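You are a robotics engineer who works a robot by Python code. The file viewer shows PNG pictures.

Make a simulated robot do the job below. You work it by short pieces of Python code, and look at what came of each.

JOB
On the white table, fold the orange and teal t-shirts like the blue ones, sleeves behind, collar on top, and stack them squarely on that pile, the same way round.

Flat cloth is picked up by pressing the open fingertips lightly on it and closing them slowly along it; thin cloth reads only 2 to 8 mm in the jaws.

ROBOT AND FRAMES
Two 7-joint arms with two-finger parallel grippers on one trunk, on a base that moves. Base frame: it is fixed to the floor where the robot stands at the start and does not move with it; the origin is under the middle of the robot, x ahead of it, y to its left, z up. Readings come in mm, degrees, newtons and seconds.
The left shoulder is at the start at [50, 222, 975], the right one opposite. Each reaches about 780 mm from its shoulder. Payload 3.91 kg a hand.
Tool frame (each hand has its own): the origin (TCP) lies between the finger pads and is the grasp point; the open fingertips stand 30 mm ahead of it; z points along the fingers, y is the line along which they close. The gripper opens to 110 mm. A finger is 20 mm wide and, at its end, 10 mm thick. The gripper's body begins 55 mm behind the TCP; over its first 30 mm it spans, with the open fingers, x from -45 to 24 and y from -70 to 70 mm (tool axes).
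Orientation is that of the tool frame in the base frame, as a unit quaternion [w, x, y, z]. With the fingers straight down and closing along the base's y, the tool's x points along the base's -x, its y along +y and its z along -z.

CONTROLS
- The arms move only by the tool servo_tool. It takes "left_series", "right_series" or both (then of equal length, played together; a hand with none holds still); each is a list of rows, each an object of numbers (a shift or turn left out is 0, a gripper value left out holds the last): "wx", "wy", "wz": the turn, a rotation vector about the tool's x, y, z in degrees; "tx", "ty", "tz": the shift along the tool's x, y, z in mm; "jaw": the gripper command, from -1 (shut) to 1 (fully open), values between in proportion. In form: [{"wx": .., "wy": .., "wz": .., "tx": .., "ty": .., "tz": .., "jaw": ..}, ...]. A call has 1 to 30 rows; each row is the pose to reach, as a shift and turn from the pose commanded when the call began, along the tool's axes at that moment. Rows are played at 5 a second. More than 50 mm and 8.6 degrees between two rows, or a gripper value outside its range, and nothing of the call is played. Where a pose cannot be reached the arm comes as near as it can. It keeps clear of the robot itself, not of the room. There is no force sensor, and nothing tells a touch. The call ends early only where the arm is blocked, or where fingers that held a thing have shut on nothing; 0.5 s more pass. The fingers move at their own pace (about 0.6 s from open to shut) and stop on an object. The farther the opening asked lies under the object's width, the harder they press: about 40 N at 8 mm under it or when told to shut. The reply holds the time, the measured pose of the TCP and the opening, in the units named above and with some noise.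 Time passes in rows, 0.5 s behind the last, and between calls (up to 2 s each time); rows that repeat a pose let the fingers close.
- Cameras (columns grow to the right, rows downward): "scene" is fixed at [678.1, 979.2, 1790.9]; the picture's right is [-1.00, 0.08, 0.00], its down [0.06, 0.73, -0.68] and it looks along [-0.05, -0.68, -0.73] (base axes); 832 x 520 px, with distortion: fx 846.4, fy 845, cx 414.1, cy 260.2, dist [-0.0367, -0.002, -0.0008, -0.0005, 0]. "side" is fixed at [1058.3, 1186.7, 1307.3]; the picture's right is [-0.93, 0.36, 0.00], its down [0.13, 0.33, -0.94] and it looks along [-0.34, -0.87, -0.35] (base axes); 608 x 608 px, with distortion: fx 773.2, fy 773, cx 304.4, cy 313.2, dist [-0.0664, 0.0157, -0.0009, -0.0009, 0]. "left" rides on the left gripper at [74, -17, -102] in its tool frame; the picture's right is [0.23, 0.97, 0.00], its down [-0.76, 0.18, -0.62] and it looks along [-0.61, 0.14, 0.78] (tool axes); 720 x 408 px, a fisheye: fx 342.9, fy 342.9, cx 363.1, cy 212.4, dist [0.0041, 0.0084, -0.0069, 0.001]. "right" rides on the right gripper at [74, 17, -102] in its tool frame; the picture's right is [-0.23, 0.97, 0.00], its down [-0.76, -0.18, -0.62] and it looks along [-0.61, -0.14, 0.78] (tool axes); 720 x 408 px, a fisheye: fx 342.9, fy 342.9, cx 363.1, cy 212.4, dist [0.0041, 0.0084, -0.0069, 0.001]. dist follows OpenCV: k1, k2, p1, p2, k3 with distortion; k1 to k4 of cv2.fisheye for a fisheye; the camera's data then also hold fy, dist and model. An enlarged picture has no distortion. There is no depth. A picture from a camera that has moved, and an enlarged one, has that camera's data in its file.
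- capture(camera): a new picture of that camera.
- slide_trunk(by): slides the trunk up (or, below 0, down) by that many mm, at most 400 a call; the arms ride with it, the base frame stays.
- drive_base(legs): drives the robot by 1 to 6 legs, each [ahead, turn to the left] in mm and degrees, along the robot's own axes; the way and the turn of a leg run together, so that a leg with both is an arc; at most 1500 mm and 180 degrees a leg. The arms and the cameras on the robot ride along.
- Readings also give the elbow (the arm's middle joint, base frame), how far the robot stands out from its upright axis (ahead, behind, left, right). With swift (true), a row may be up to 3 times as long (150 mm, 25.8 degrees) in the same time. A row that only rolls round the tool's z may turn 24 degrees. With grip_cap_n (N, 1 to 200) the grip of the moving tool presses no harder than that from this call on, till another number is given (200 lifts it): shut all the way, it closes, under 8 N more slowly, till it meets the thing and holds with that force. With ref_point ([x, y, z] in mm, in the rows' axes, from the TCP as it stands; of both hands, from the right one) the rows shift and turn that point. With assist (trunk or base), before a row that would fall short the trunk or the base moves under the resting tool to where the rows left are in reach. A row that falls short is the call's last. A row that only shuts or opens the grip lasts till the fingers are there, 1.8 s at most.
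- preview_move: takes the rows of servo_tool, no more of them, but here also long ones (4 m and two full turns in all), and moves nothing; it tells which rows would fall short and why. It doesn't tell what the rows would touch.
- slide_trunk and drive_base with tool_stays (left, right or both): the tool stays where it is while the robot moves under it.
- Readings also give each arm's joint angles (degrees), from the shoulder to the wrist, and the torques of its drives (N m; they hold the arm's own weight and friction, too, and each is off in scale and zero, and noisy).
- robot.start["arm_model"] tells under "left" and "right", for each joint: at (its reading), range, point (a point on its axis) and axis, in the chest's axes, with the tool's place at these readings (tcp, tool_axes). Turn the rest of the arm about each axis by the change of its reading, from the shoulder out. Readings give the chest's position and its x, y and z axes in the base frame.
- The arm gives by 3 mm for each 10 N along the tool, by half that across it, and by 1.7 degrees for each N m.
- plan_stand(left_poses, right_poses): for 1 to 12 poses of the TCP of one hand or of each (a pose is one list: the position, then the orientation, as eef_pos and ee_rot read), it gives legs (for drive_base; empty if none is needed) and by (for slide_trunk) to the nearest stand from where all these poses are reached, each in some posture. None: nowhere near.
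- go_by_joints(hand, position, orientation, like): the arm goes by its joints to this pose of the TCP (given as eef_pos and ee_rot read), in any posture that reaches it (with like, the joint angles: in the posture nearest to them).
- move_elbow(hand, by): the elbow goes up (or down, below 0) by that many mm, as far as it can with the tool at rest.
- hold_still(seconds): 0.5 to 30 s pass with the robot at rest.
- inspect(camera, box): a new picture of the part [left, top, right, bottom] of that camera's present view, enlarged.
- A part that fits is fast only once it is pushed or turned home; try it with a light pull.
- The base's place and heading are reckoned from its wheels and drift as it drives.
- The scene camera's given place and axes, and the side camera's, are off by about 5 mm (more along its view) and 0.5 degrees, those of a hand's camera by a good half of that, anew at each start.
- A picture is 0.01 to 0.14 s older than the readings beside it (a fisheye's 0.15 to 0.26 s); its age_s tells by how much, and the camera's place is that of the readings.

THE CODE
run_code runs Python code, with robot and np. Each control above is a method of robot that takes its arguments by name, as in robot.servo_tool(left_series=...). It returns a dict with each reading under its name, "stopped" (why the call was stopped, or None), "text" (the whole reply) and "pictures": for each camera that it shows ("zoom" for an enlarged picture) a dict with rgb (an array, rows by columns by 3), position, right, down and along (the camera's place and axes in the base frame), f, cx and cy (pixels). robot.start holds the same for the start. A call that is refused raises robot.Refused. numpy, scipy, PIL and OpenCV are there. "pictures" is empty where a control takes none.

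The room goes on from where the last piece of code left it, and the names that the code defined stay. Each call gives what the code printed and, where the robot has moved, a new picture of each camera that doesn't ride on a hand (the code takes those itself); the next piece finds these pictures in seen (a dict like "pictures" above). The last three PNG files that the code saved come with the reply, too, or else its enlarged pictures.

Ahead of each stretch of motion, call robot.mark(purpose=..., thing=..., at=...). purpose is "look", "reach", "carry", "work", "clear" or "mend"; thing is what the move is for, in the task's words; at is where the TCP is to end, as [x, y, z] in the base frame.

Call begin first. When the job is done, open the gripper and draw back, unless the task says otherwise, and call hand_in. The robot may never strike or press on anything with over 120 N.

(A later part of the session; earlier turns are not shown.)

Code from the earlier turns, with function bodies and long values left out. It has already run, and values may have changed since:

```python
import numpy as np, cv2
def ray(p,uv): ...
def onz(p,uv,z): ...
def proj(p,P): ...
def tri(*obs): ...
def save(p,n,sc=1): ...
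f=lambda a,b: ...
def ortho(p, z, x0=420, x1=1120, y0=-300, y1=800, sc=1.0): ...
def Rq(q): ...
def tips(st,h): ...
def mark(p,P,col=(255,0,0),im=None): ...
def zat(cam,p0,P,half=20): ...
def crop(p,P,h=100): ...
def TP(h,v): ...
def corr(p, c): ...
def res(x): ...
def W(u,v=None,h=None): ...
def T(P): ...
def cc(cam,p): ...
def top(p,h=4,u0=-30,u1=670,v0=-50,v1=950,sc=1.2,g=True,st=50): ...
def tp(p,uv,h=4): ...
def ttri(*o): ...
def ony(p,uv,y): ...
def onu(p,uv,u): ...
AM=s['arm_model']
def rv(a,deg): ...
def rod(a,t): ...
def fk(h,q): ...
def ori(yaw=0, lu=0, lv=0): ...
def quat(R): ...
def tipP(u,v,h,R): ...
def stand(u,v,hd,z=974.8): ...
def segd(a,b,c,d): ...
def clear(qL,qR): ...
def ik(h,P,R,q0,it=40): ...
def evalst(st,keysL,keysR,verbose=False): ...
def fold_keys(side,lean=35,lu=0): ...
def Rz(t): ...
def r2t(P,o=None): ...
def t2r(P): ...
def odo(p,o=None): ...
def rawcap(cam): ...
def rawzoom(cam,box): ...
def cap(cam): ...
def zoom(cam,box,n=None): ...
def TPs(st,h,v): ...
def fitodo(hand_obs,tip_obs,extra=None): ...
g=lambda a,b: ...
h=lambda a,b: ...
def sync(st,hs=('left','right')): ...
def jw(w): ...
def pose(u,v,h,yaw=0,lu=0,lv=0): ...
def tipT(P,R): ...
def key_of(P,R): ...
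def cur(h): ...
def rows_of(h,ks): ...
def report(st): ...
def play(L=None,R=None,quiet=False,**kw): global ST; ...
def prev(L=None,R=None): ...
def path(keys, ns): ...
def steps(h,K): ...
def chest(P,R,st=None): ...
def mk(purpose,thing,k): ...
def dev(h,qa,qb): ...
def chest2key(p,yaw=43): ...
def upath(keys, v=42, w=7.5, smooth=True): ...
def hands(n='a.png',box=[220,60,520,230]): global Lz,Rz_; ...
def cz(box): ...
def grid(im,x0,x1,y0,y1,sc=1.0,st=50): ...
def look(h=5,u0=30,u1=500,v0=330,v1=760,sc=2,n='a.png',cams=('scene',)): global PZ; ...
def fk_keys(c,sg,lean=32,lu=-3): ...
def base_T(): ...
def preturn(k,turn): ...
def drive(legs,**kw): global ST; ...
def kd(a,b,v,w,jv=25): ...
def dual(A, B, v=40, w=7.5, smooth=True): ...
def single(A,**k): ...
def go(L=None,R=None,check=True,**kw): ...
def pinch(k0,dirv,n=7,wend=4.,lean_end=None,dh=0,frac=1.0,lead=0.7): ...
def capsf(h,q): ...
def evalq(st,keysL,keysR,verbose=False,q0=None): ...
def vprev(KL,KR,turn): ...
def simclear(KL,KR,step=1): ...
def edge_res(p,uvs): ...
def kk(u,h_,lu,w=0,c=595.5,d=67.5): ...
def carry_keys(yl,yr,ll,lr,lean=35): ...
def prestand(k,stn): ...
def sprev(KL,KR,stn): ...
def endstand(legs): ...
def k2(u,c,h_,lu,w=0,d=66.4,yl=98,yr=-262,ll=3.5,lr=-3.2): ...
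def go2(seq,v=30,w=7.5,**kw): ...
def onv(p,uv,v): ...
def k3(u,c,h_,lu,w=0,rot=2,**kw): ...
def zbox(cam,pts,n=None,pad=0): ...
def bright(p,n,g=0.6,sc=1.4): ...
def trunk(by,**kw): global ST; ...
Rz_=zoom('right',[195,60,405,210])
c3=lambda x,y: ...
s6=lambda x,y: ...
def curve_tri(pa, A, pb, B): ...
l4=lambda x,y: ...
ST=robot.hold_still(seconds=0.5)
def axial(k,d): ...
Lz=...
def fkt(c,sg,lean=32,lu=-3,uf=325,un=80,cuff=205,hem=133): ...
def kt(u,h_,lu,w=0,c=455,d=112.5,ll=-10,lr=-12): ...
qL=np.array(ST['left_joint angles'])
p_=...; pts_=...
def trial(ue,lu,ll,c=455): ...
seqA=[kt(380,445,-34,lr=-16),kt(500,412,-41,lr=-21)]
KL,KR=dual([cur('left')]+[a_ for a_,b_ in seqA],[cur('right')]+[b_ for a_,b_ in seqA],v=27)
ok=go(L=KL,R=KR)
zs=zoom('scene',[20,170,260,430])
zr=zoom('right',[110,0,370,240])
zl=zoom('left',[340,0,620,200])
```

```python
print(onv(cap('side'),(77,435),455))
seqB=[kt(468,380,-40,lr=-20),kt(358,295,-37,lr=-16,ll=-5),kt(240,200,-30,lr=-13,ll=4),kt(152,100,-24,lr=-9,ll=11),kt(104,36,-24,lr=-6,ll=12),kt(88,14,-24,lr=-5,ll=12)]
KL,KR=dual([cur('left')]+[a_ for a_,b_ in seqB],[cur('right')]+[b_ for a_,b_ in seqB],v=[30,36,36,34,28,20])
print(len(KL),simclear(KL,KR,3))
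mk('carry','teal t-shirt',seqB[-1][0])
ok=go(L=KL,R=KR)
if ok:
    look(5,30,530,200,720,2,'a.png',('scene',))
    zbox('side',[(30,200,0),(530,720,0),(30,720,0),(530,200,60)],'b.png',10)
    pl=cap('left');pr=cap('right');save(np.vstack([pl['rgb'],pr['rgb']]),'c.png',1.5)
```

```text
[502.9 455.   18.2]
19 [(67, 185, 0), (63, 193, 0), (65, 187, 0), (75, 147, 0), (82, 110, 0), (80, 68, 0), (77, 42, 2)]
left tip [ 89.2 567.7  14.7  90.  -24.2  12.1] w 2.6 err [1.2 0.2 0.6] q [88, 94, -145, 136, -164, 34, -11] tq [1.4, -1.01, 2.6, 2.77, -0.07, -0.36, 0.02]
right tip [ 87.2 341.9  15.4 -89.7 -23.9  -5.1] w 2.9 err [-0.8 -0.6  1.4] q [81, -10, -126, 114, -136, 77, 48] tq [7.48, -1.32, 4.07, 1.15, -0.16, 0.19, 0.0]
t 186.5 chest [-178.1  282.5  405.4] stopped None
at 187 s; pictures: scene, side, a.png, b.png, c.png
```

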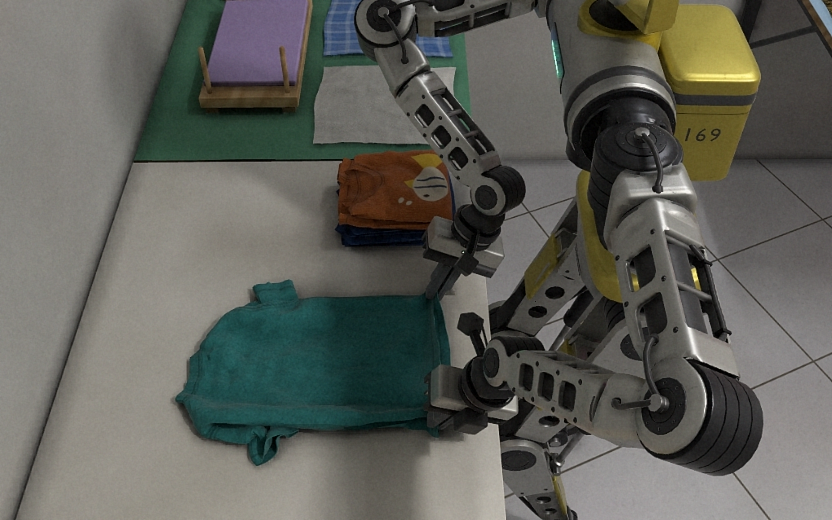

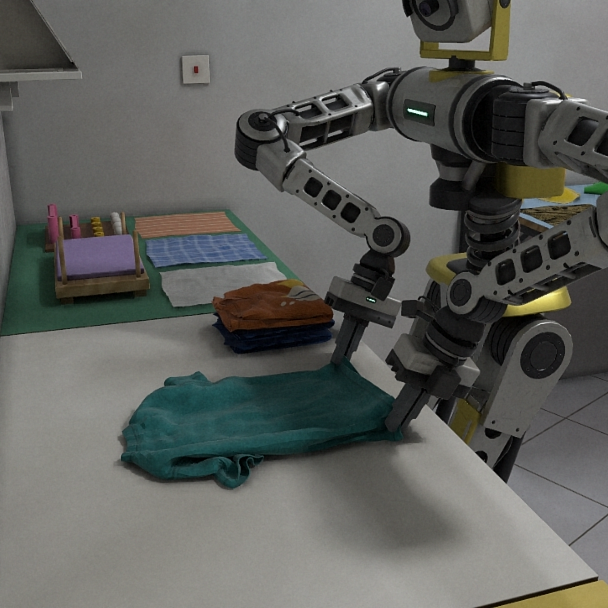

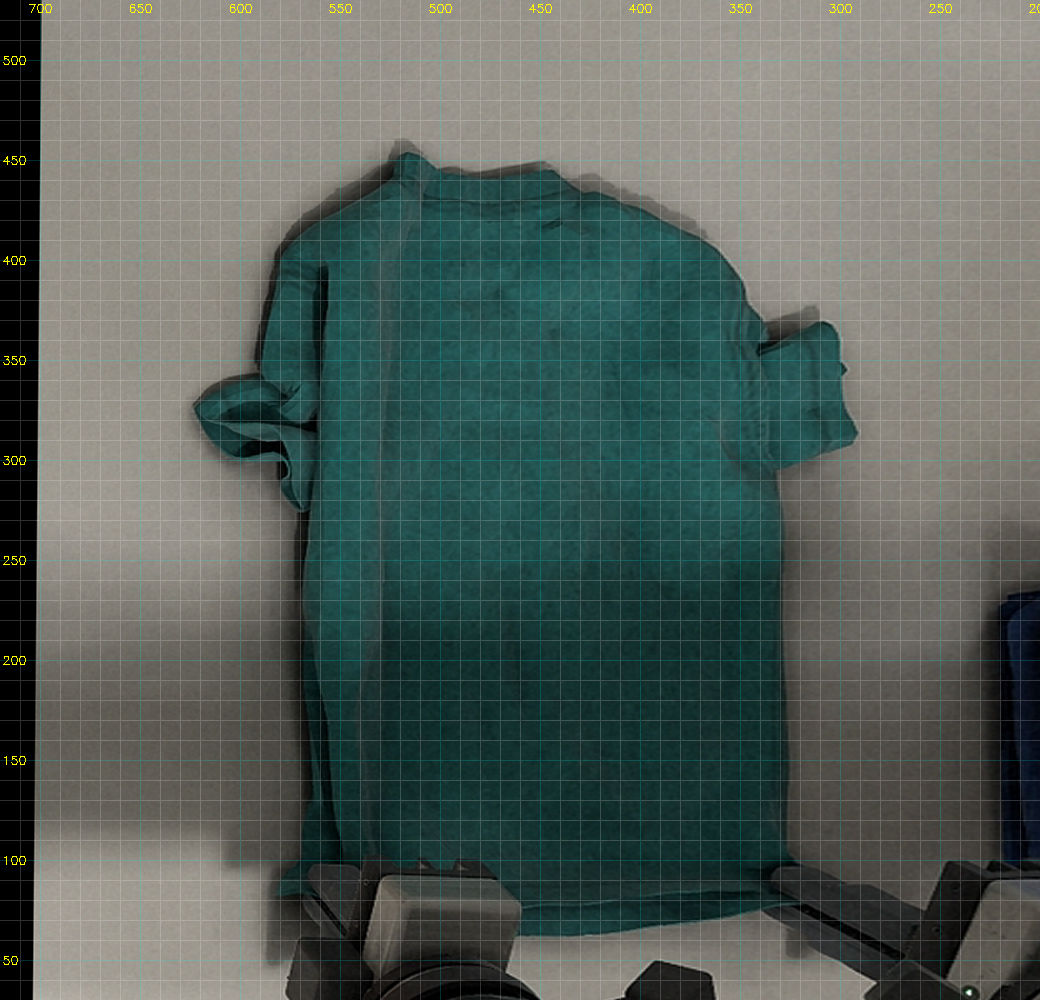

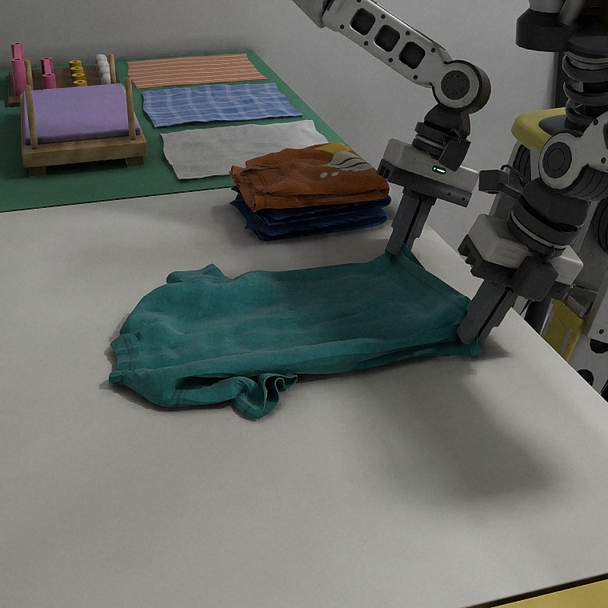

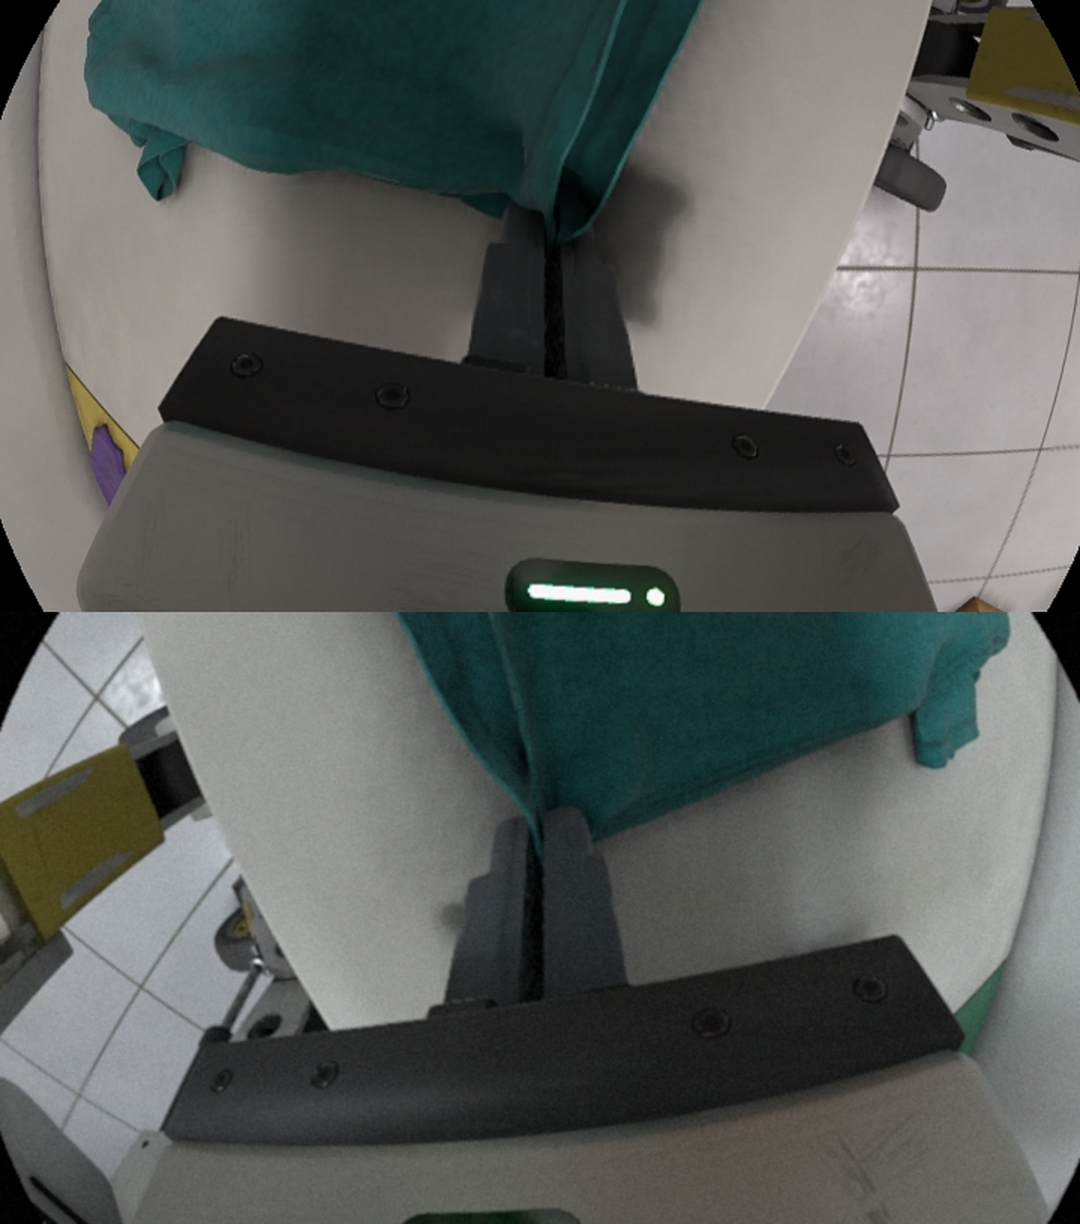

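```python
za=zbox('scene',[(240,480,0),(470,640,0),(240,640,0),(470,480,20)]);bright(za,'a.png')
zb=zbox('side',[(200,520,0),(470,640,0),(200,640,0),(470,520,40)]);bright(zb,'b.png',sc=1.8)
zc=zbox('scene',[(50,480,0),(280,620,0),(50,620,0),(280,480,20)]);bright(zc,'c.png')
```

```text
at 187 s; pictures: a.png, b.png, c.png
```

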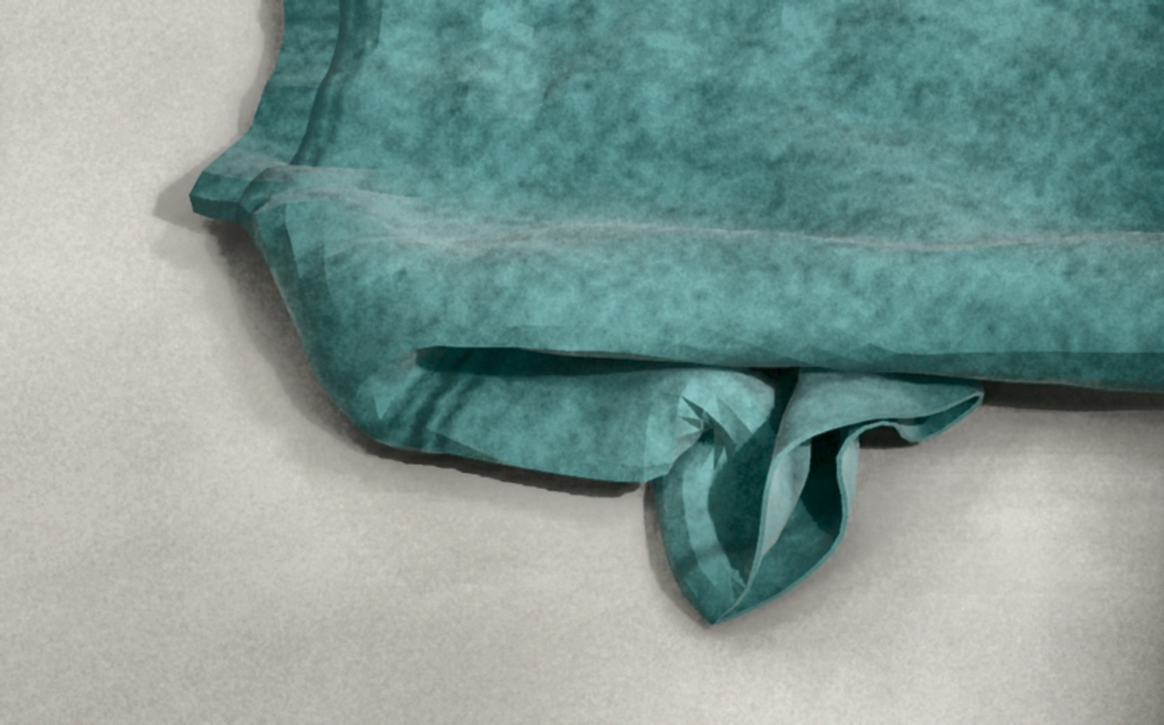

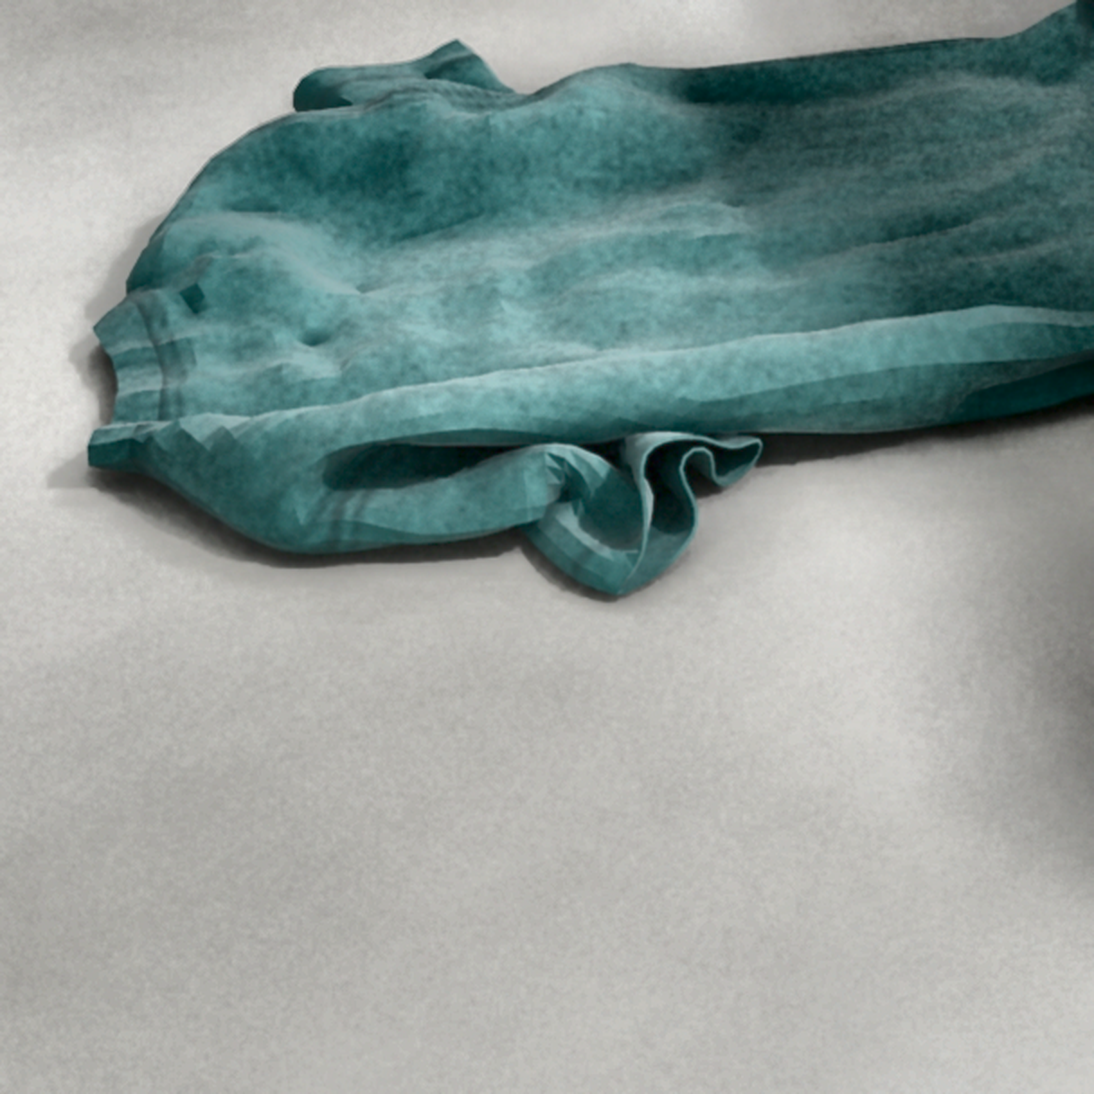

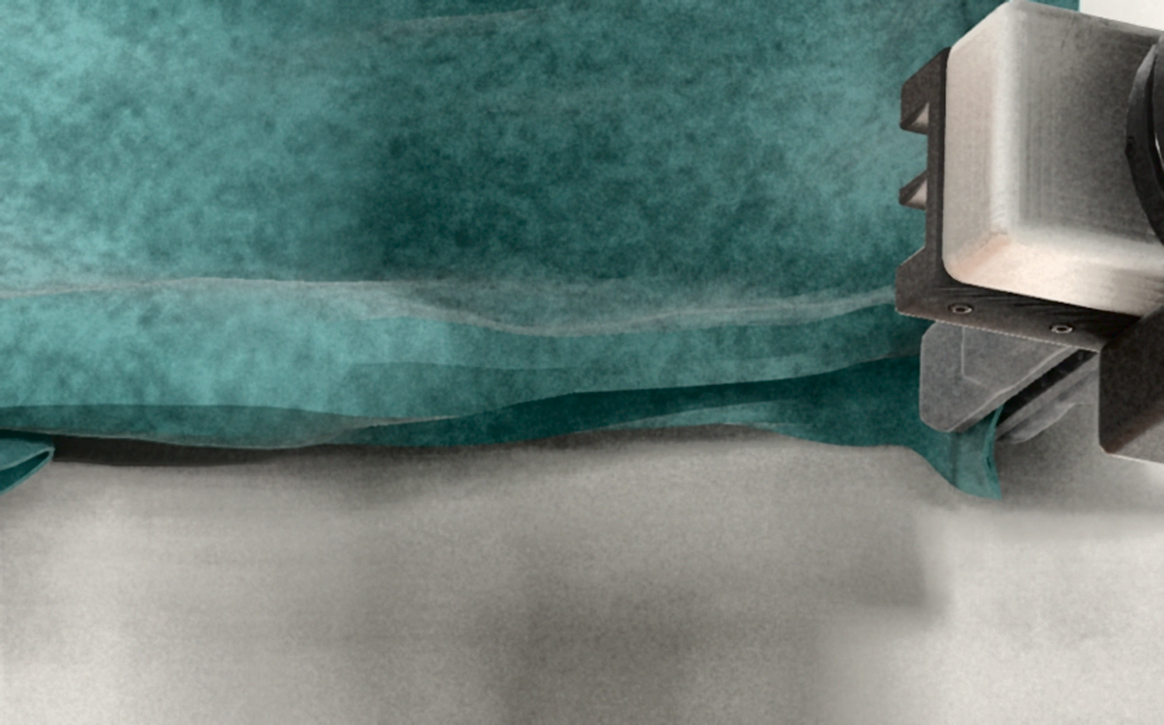

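```python
zd=zbox('scene',[(260,270,0),(470,440,0),(260,440,0),(470,270,30)]);bright(zd,'a.png')
ze=zbox('side',[(260,270,0),(470,400,0),(260,400,0),(470,270,40)]);bright(ze,'b.png',sc=1.8)
zf=zoom('right',[560,0,700,130]);bright(zf,'c.png')
# left cuff points
for nm,pa_,pb_ in (('tip',(715,623),(620,597)),('under',(983,395),(762,440)),('kink',(708,425),(563,468)),('cuff top',(780,450),(635,450)),('cuff near',(843,520),(693,510)),('shoulder',(385,445),(300,553)),('pleat start',(418,352),(325,470))):
    print(nm,ttri((za,np.array(pa_)/1.4),(zb,np.array(pb_)/1.8)))
```

```text
tip (array([325.1, 622.5,   3.2]), [0.4, 0.4])
under (array([273.4, 573.2,  11.9]), [0.4, 0.4])
kink (array([330.1, 584.2,  19.7]), [1.2, 1.2])
cuff top (array([312.6, 595.5,  28.4]), [1.3, 1.3])
cuff near (array([300. , 603.4,  12.7]), [0.5, 0.5])
shoulder (array([400.9, 580.1,   5.1]), [0.5, 0.5])
pleat start (array([392.1, 568.3,  22. ]), [0.1, 0.1])
at 187 s; pictures: a.png, b.png, c.png
```

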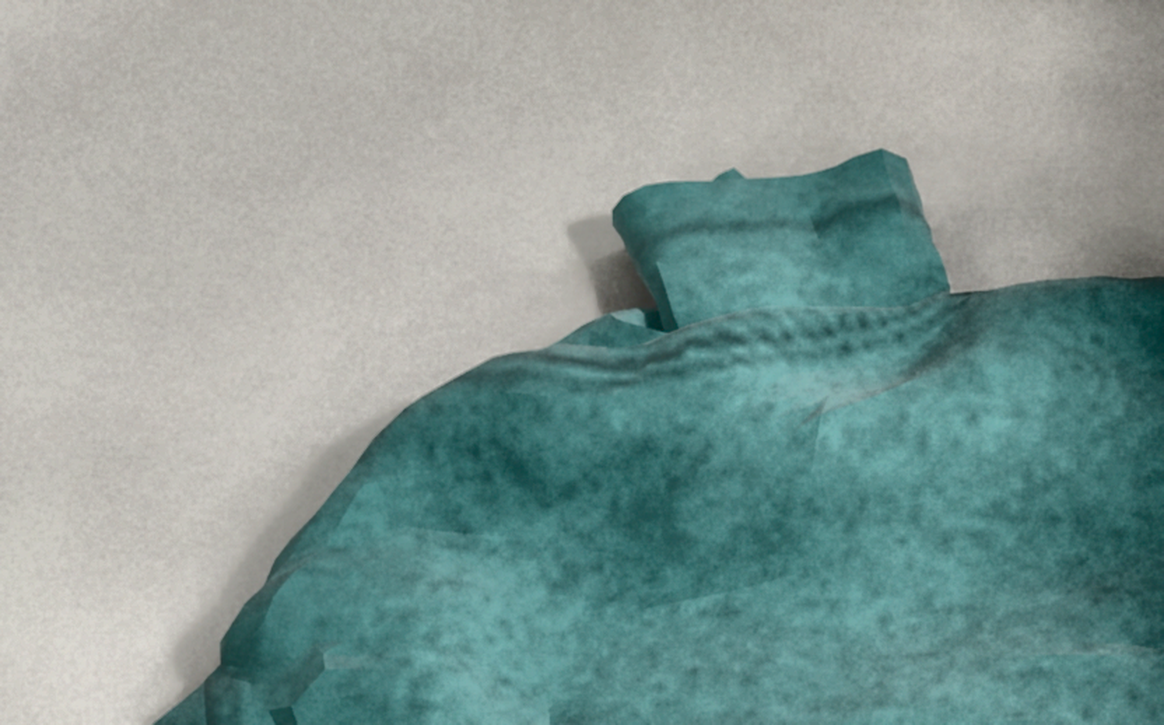

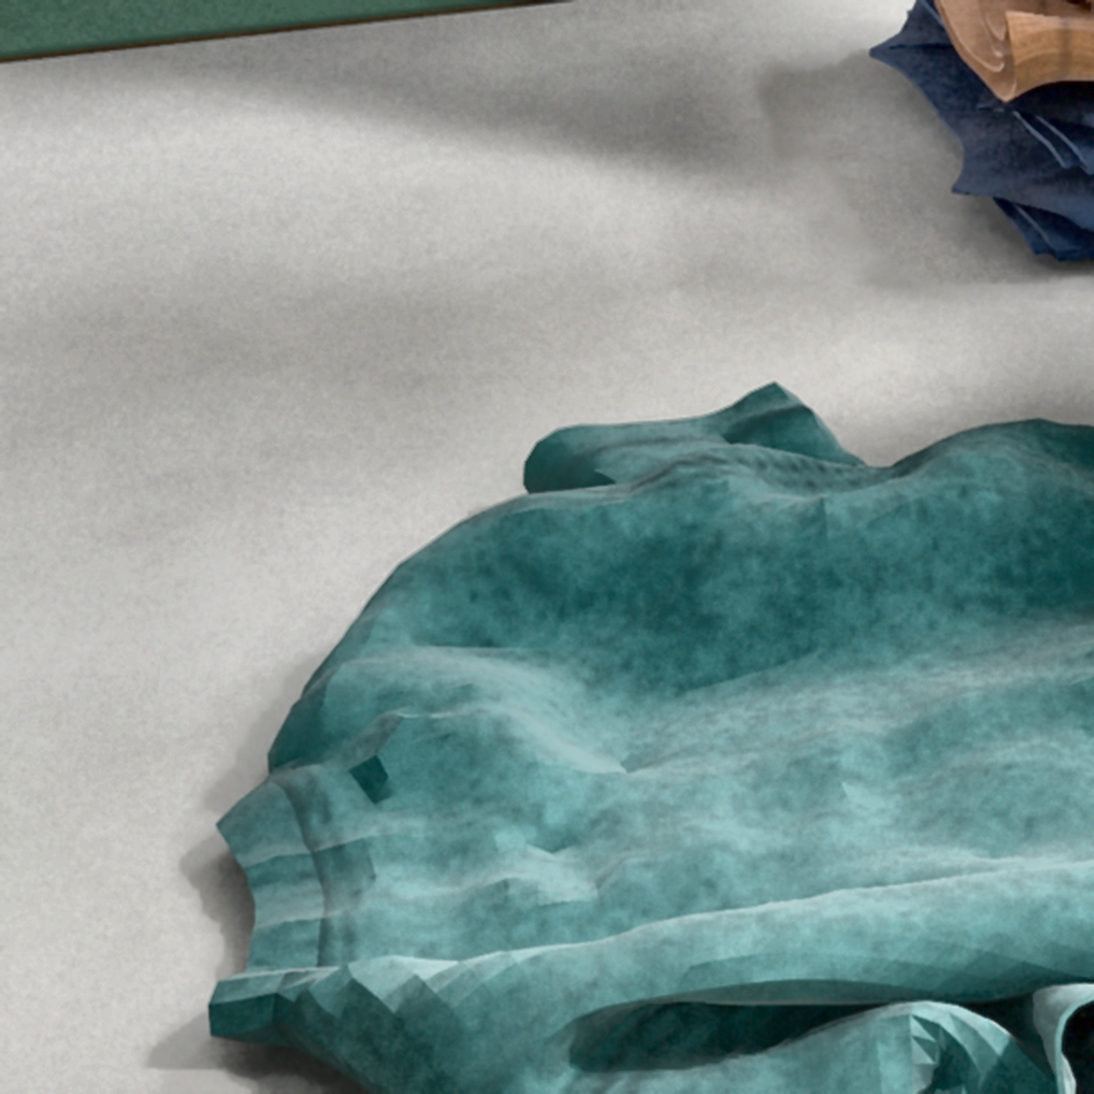

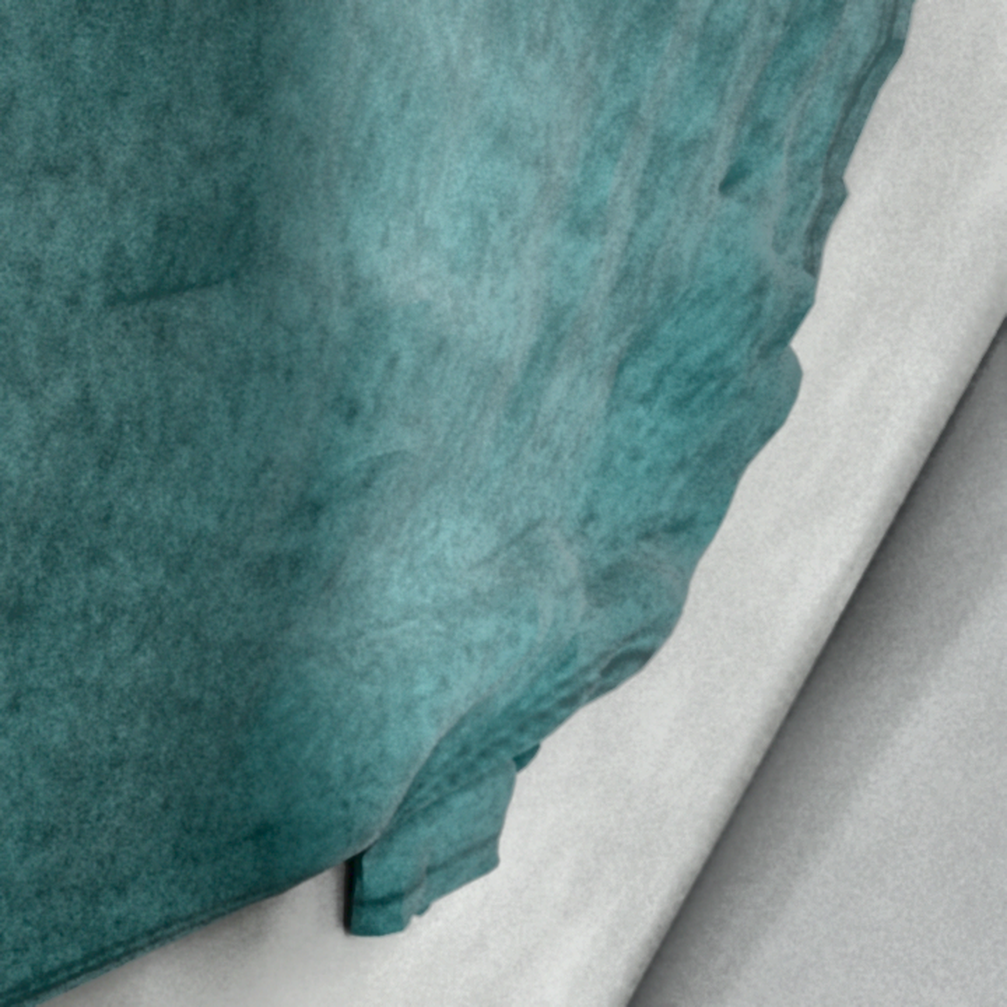

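```python
for nm,pa_,pb_ in (('under',(885,150),(775,383)),('far',(615,212),(527,460)),('mid',(815,215),(725,438))):
    print(nm,ttri((zd,np.array(pa_)/1.4),(ze,np.array(pb_)/1.8)))
print('tip',tp(zd,np.array((735,170))/1.4,3))
rel=[kt(88,13,-22,16,lr=-5,ll=11),kt(78,9,-13,16,lr=-4,ll=9),kt(64,10,-5,16,lr=-3,ll=8),kt(66,42,0,22,lr=-3,ll=6)]
pre=[([170,590,85,90,0,3,40],[180,328,85,-48,-3,-3,36]),([322,610,55,90,0,0,56],[346,312,55,5,-6,-4,52])]
seq=rel+pre
KL,KR=dual([cur('left')]+[a_ for a_,b_ in seq],[cur('right')]+[b_ for a_,b_ in seq],v=[20,22,22,30,42,42])
print(len(KL),simclear(KL,KR,2));prev(KL,KR)
```

```text
under (array([309.7, 305.7,  20.6]), [0.3, 0.3])
far (array([366.1, 318.7,  16.2]), [0.3, 0.3])
mid (array([323.7, 319.7,  15.7]), [0.1, 0.1])
tip [[344.7 295.8   3. ]]
18 [(73, 47, 0), (62, 78, 0), (55, 112, 0), (67, 140, 0), (87, 173, 0), (110, 187, 0), (132, 191, 0), (137, 190, 0), (144, 186, 0)]
every row is in reach
at 187 s; pictures: scene, side
```

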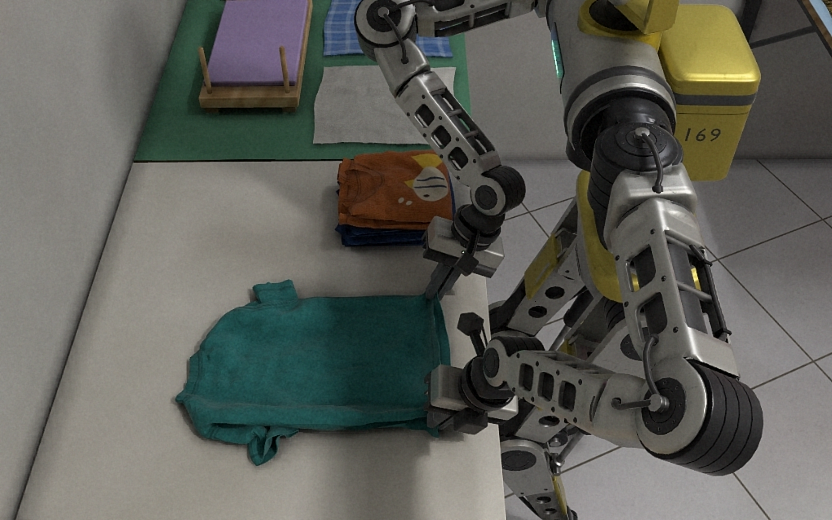

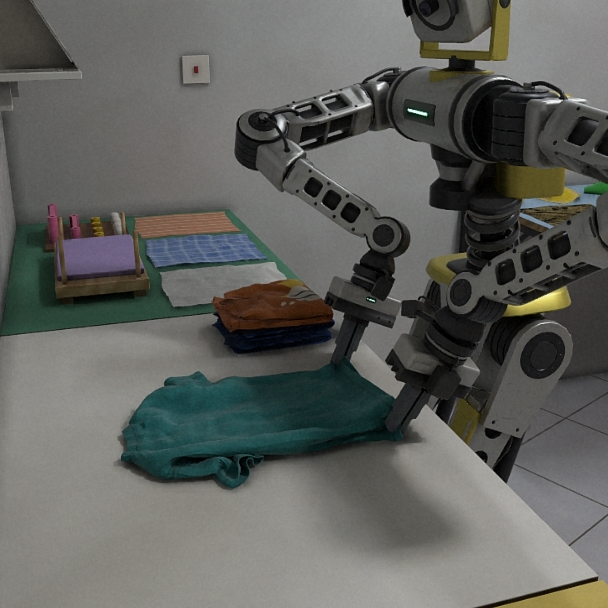

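```python
rel=[kt(88,13,-22,16,lr=-5,ll=11),kt(78,9,-13,16,lr=-4,ll=9),kt(64,10,-5,16,lr=-3,ll=8),kt(68,45,0,22,lr=-3,ll=6)]
KL,KR=dual([cur('left')]+[a_ for a_,b_ in rel],[cur('right')]+[b_ for a_,b_ in rel],v=[20,22,22,30])
KL=np.vstack([[kt(88,14,-24,16,lr=-5,ll=12)[0]],KL]);KR=np.vstack([[kt(88,14,-24,16,lr=-5,ll=12)[1]],KR]);KL[:,6]=np.maximum(KL[:,6],16);KR[:,6]=np.maximum(KR[:,6],16)
mk('clear','teal t-shirt',rel[-1][0])
ok=go(L=KL,R=KR,quiet=True)
if ok:
    pre=[([180,590,85,90,0,3,40],[190,328,88,-44,-3,-3,36]),([322,610,50,90,0,0,56],[346,311,50,5,-6,-4,46])]
    mk('reach','teal t-shirt sleeves',pre[-1][0])
    ok=go2(pre,v=42)
    look(5,30,530,200,720,2,'a.png',('scene',))
    hands('b.png',[200,20,540,250])
```

```text
14 rows; clearance 57 116
left tip [323.1 609.6  51.3  90.1  -0.3   0.2] w 55.4 err [ 0.9 -0.3  1.3] q [88, 52, -113, 80, -86, 65, -61] tq [11.58, -0.35, 4.82, -0.59, -0.07, -0.19, 0.09]
right tip [345.5 311.1  50.9   4.9  -5.9  -3.8] w 45.4 err [-0.4  0.2  0.9] q [83, -1, -109, 58, -89, 64, -126] tq [11.36, -1.46, 3.83, -1.72, -0.03, -0.15, 0.03]
t 192.4 chest [-178.2  282.6  404.3] stopped None
at 192 s; pictures: scene, side, a.png, b.png
```

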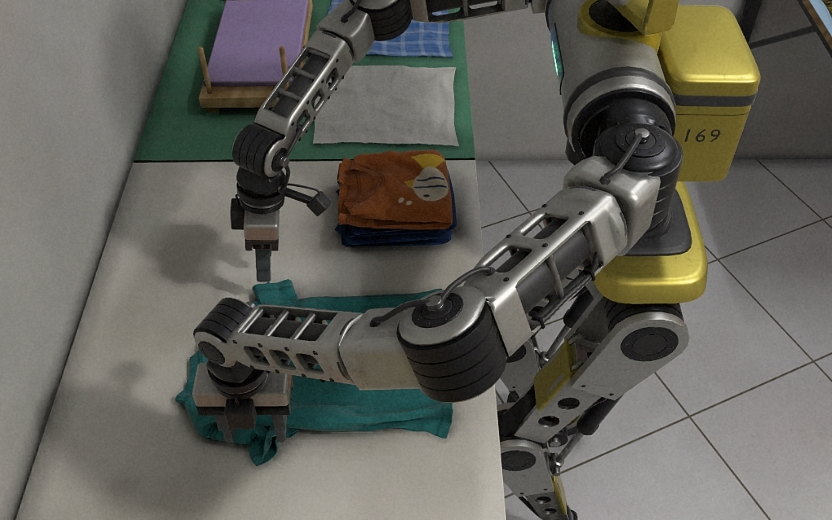

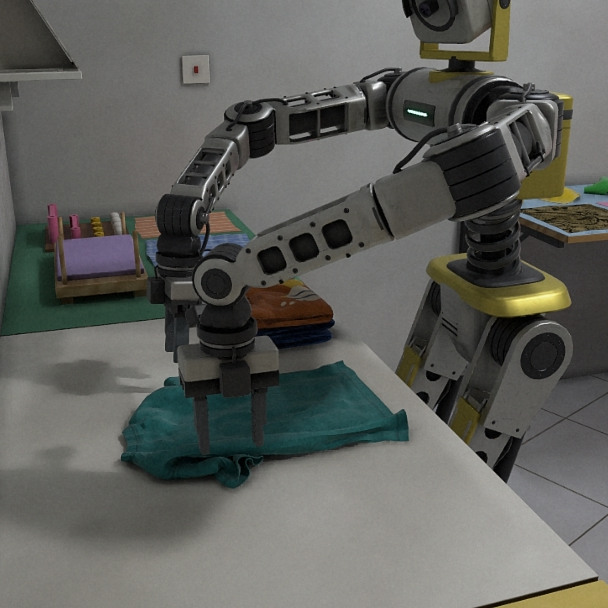

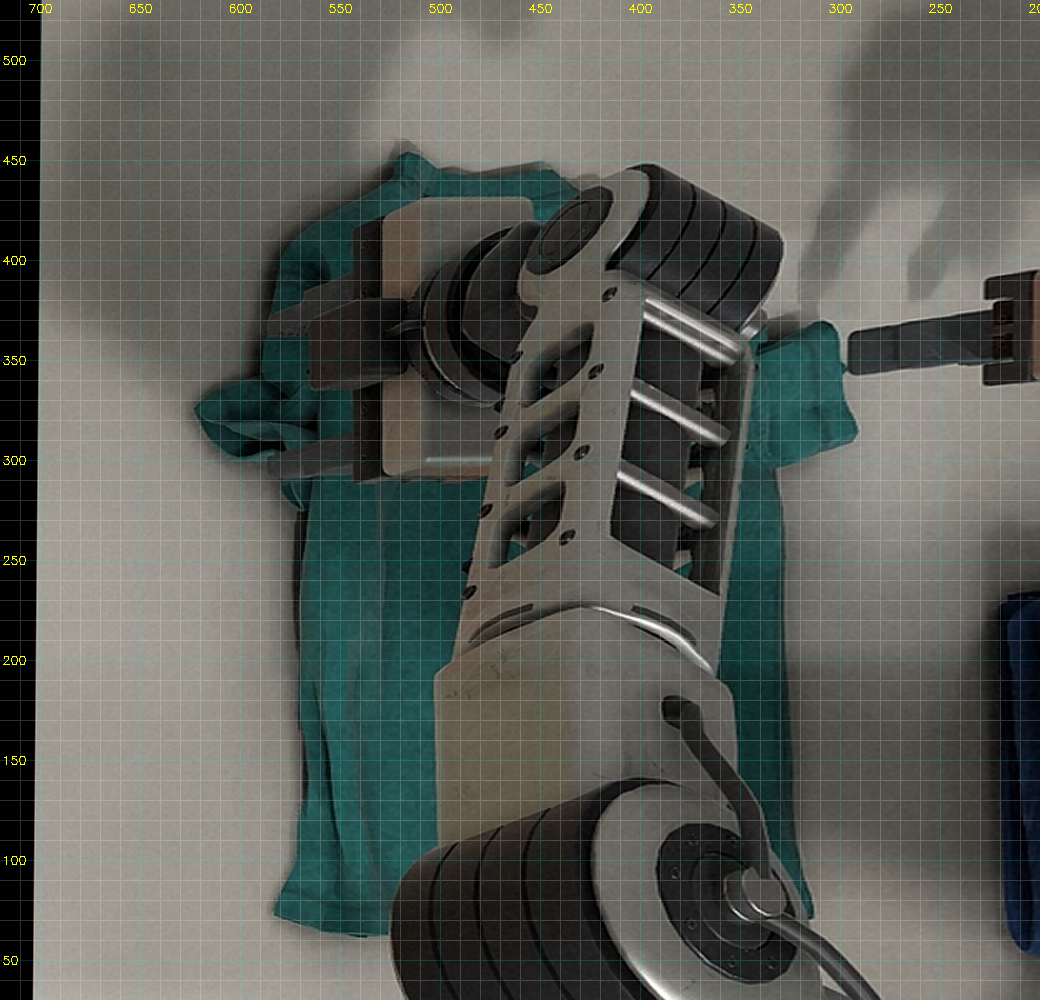

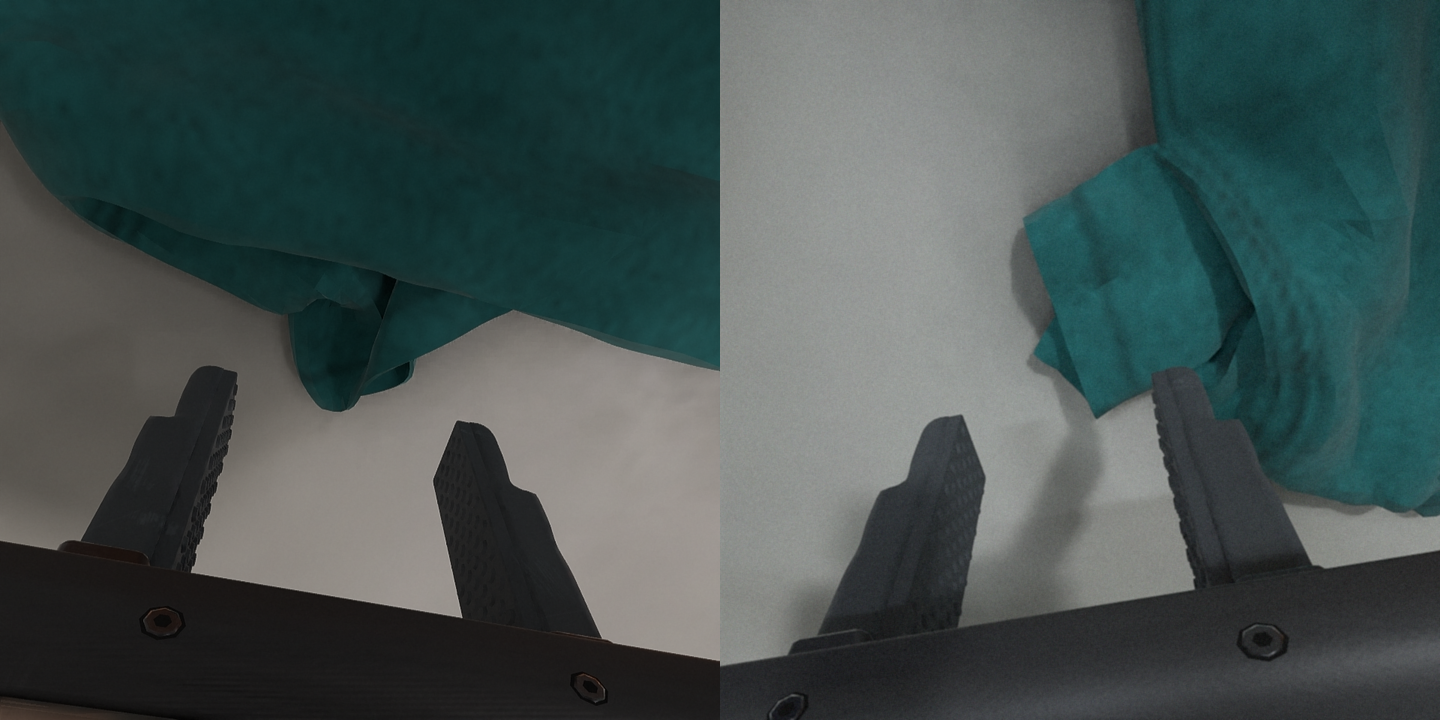

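```python
def foot(p,k,im=None,col=(255,255,0)):
    im=bright(p,None) if im is None else im
    R=ori(*k[3:6]);P=W(*k[:3]);w=k[6]/2
    for sg in(-1,1):
        Q=[P+R@np.array([x,sg*(w+t),0]) for x,t in((-10,0),(10,0),(10,10),(-10,10))]
        cv2.polylines(im,[np.round(proj(p,Q)).astype(np.int32)],True,col,1)
    return im
kL=[320,608,1.5,90,0,0,56];kR=[347,309,1.5,5,-3,-4,46]
save(np.hstack([foot(Lz,kL),foot(Rz_,kR)]),'a.png')
print('L tip',tp(Lz,(340,411),3),'R tip',tp(Rz_,(1034-720,357),3),'R far corner',ttri((Rz_,(1097-720,417)),(zd,np.array((615,212))/1.4)),'R under',ttri((Rz_,(1024-720,220)),(zd,np.array((885,150))/1.4)))
```

```text
L tip [[318.6 628.6   3. ]] R tip [[349.3 305.5   3. ]] R far corner (array([364.7, 322. ,  19.3]), [0.4, 0.4]) R under (array([306.3, 309.7,  24. ]), [2.5, 2.5])
at 192 s; pictures: a.png
```

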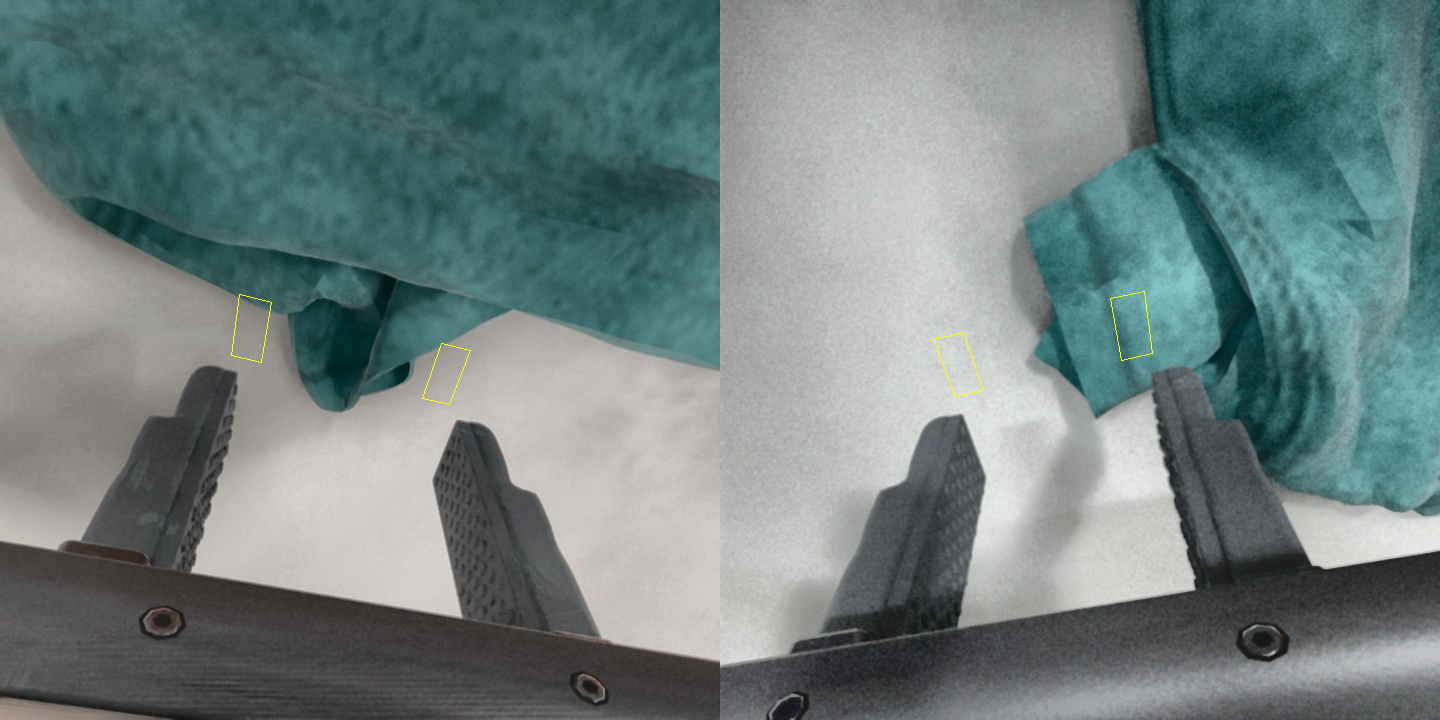

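```python
kL=[319,611,1.5,90,0,0,56];kR=[347,312,2.2,5,-3,-4,46]
KL,KR=dual([cur('left'),kL],[cur('right'),kR],v=20)
PL=pinch(kL,(0,0),7);PR=pinch(kR,(-0.087,0.996),7,lean_end=(-3,-2),dh=-0.3)
mk('reach','teal t-shirt sleeves',kL)
ok=go(L=np.vstack([KL,PL]),R=np.vstack([KR,PR]))
hands('a.png',[200,20,540,250])
```

```text
left tip [319.9 610.6   3.3  90.1  -0.1   0.1] w 4.2 err [ 0.9 -0.3  1.8] q [82, 49, -114, 75, -87, 60, -62] tq [11.97, 0.6, 4.29, -0.19, 0.0, -0.01, 0.06]
right tip [345.4 333.    6.1   5.3  -3.   -2.2] w 5.1 err [0.2 0.  4.2] q [76, -12, -109, 38, -87, 66, -135] tq [8.26, -2.64, 1.85, -1.1, 0.31, -0.13, 0.0]
t 195.3 chest [-178.7  282.3  404.3] stopped None
at 195 s; pictures: scene, side, a.png
```

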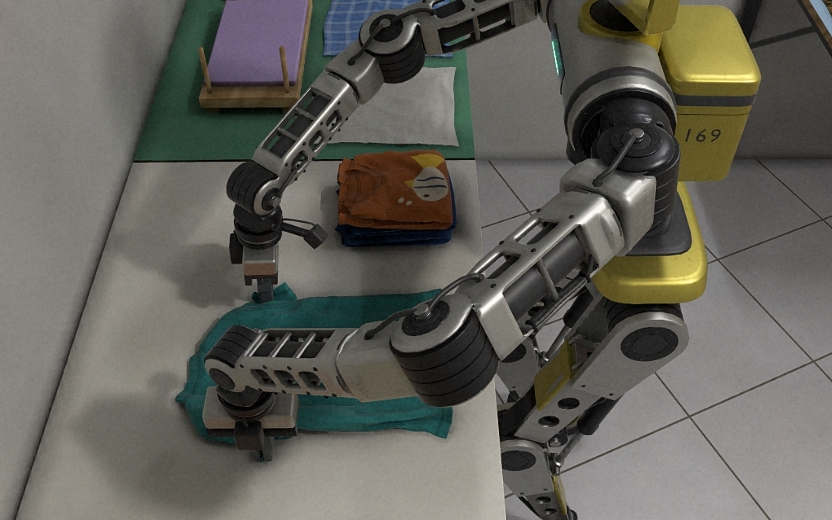

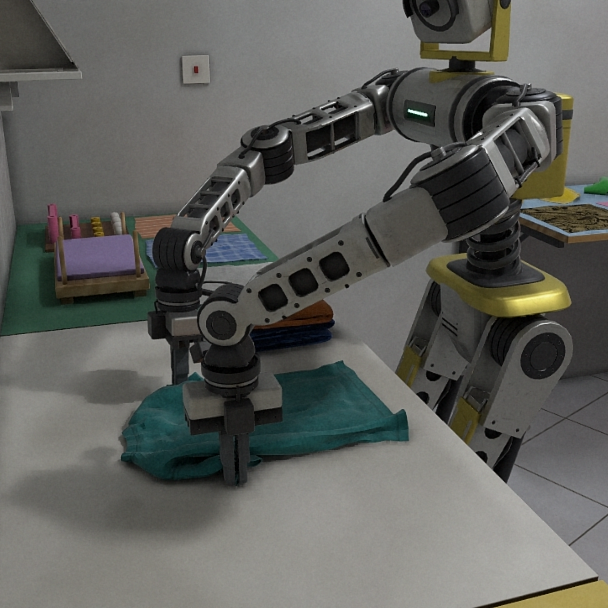

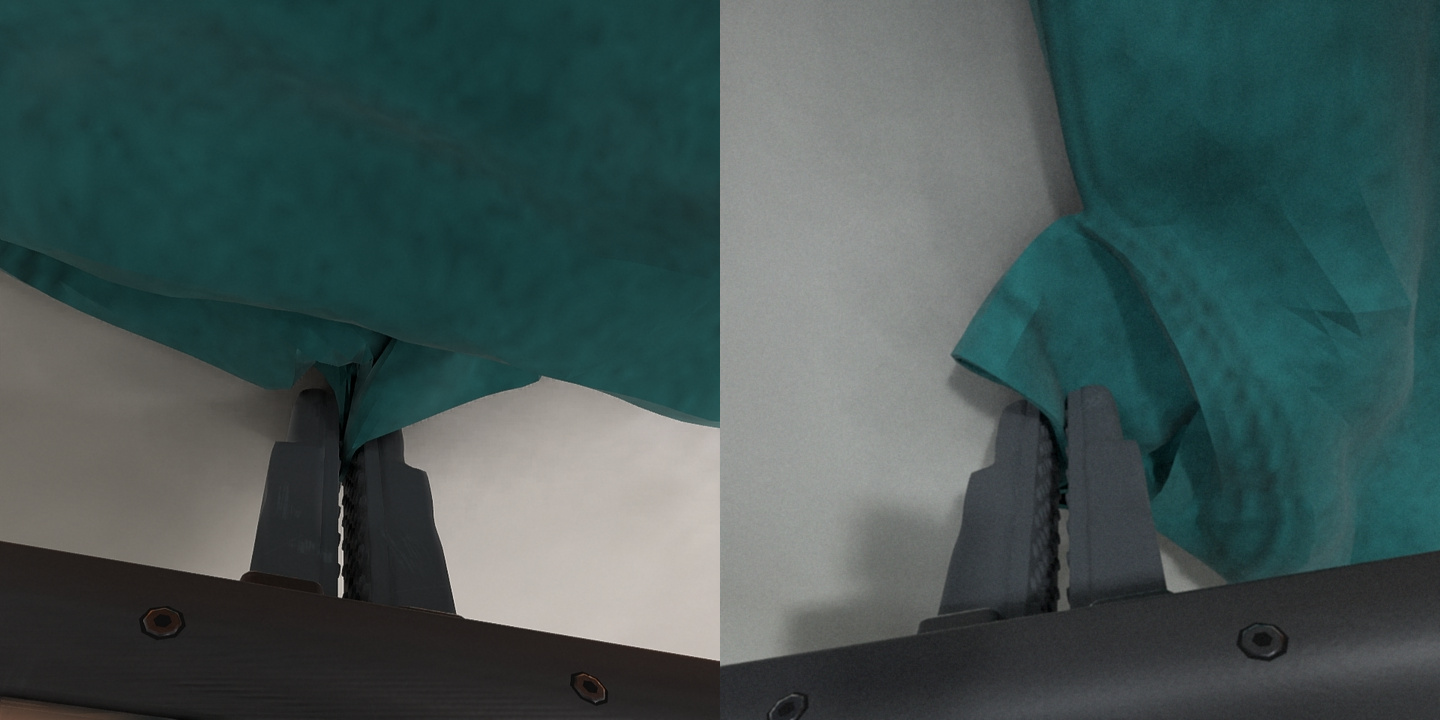

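```python
seq=[([326,618,22,82,0,3,0],[349,322,22,2,-4,-8,0]),([350,642,42,58,-2,12,0],[358,282,42,-8,-6,-18,0]),([368,656,40,42,-3,18,0],[366,256,40,-14,-6,-22,0])]
mk('work','teal t-shirt sleeves',seq[-1][0])
ok=go2(seq,v=22)
look(5,30,530,200,720,2,'a.png',('scene',))
hands('b.png',[140,0,600,300])
zbox('side',[(30,200,0),(500,720,0),(30,720,0),(500,200,60)],'c.png',10)
```

```text
8 rows; clearance 141 177
left tip [369.1 655.5  41.6  42.1  -3.3  18.1] w 3.8 err [ 0.9 -0.4  1.6] q [75, 49, -97, 49, -66, 67, -144] tq [11.95, 2.0, 4.02, -0.63, 0.19, -0.18, -0.01]
right tip [365.  256.4  40.9 -13.8  -6.1 -22.1] w 3.5 err [-1.   0.3  0.8] q [77, 17, -101, 65, -83, 52, -124] tq [11.57, -0.83, 4.75, -1.07, 0.15, -0.23, 0.02]
t 197.4 chest [-178.2  282.5  404.3] stopped None
at 198 s; pictures: scene, side, a.png, b.png, c.png
```

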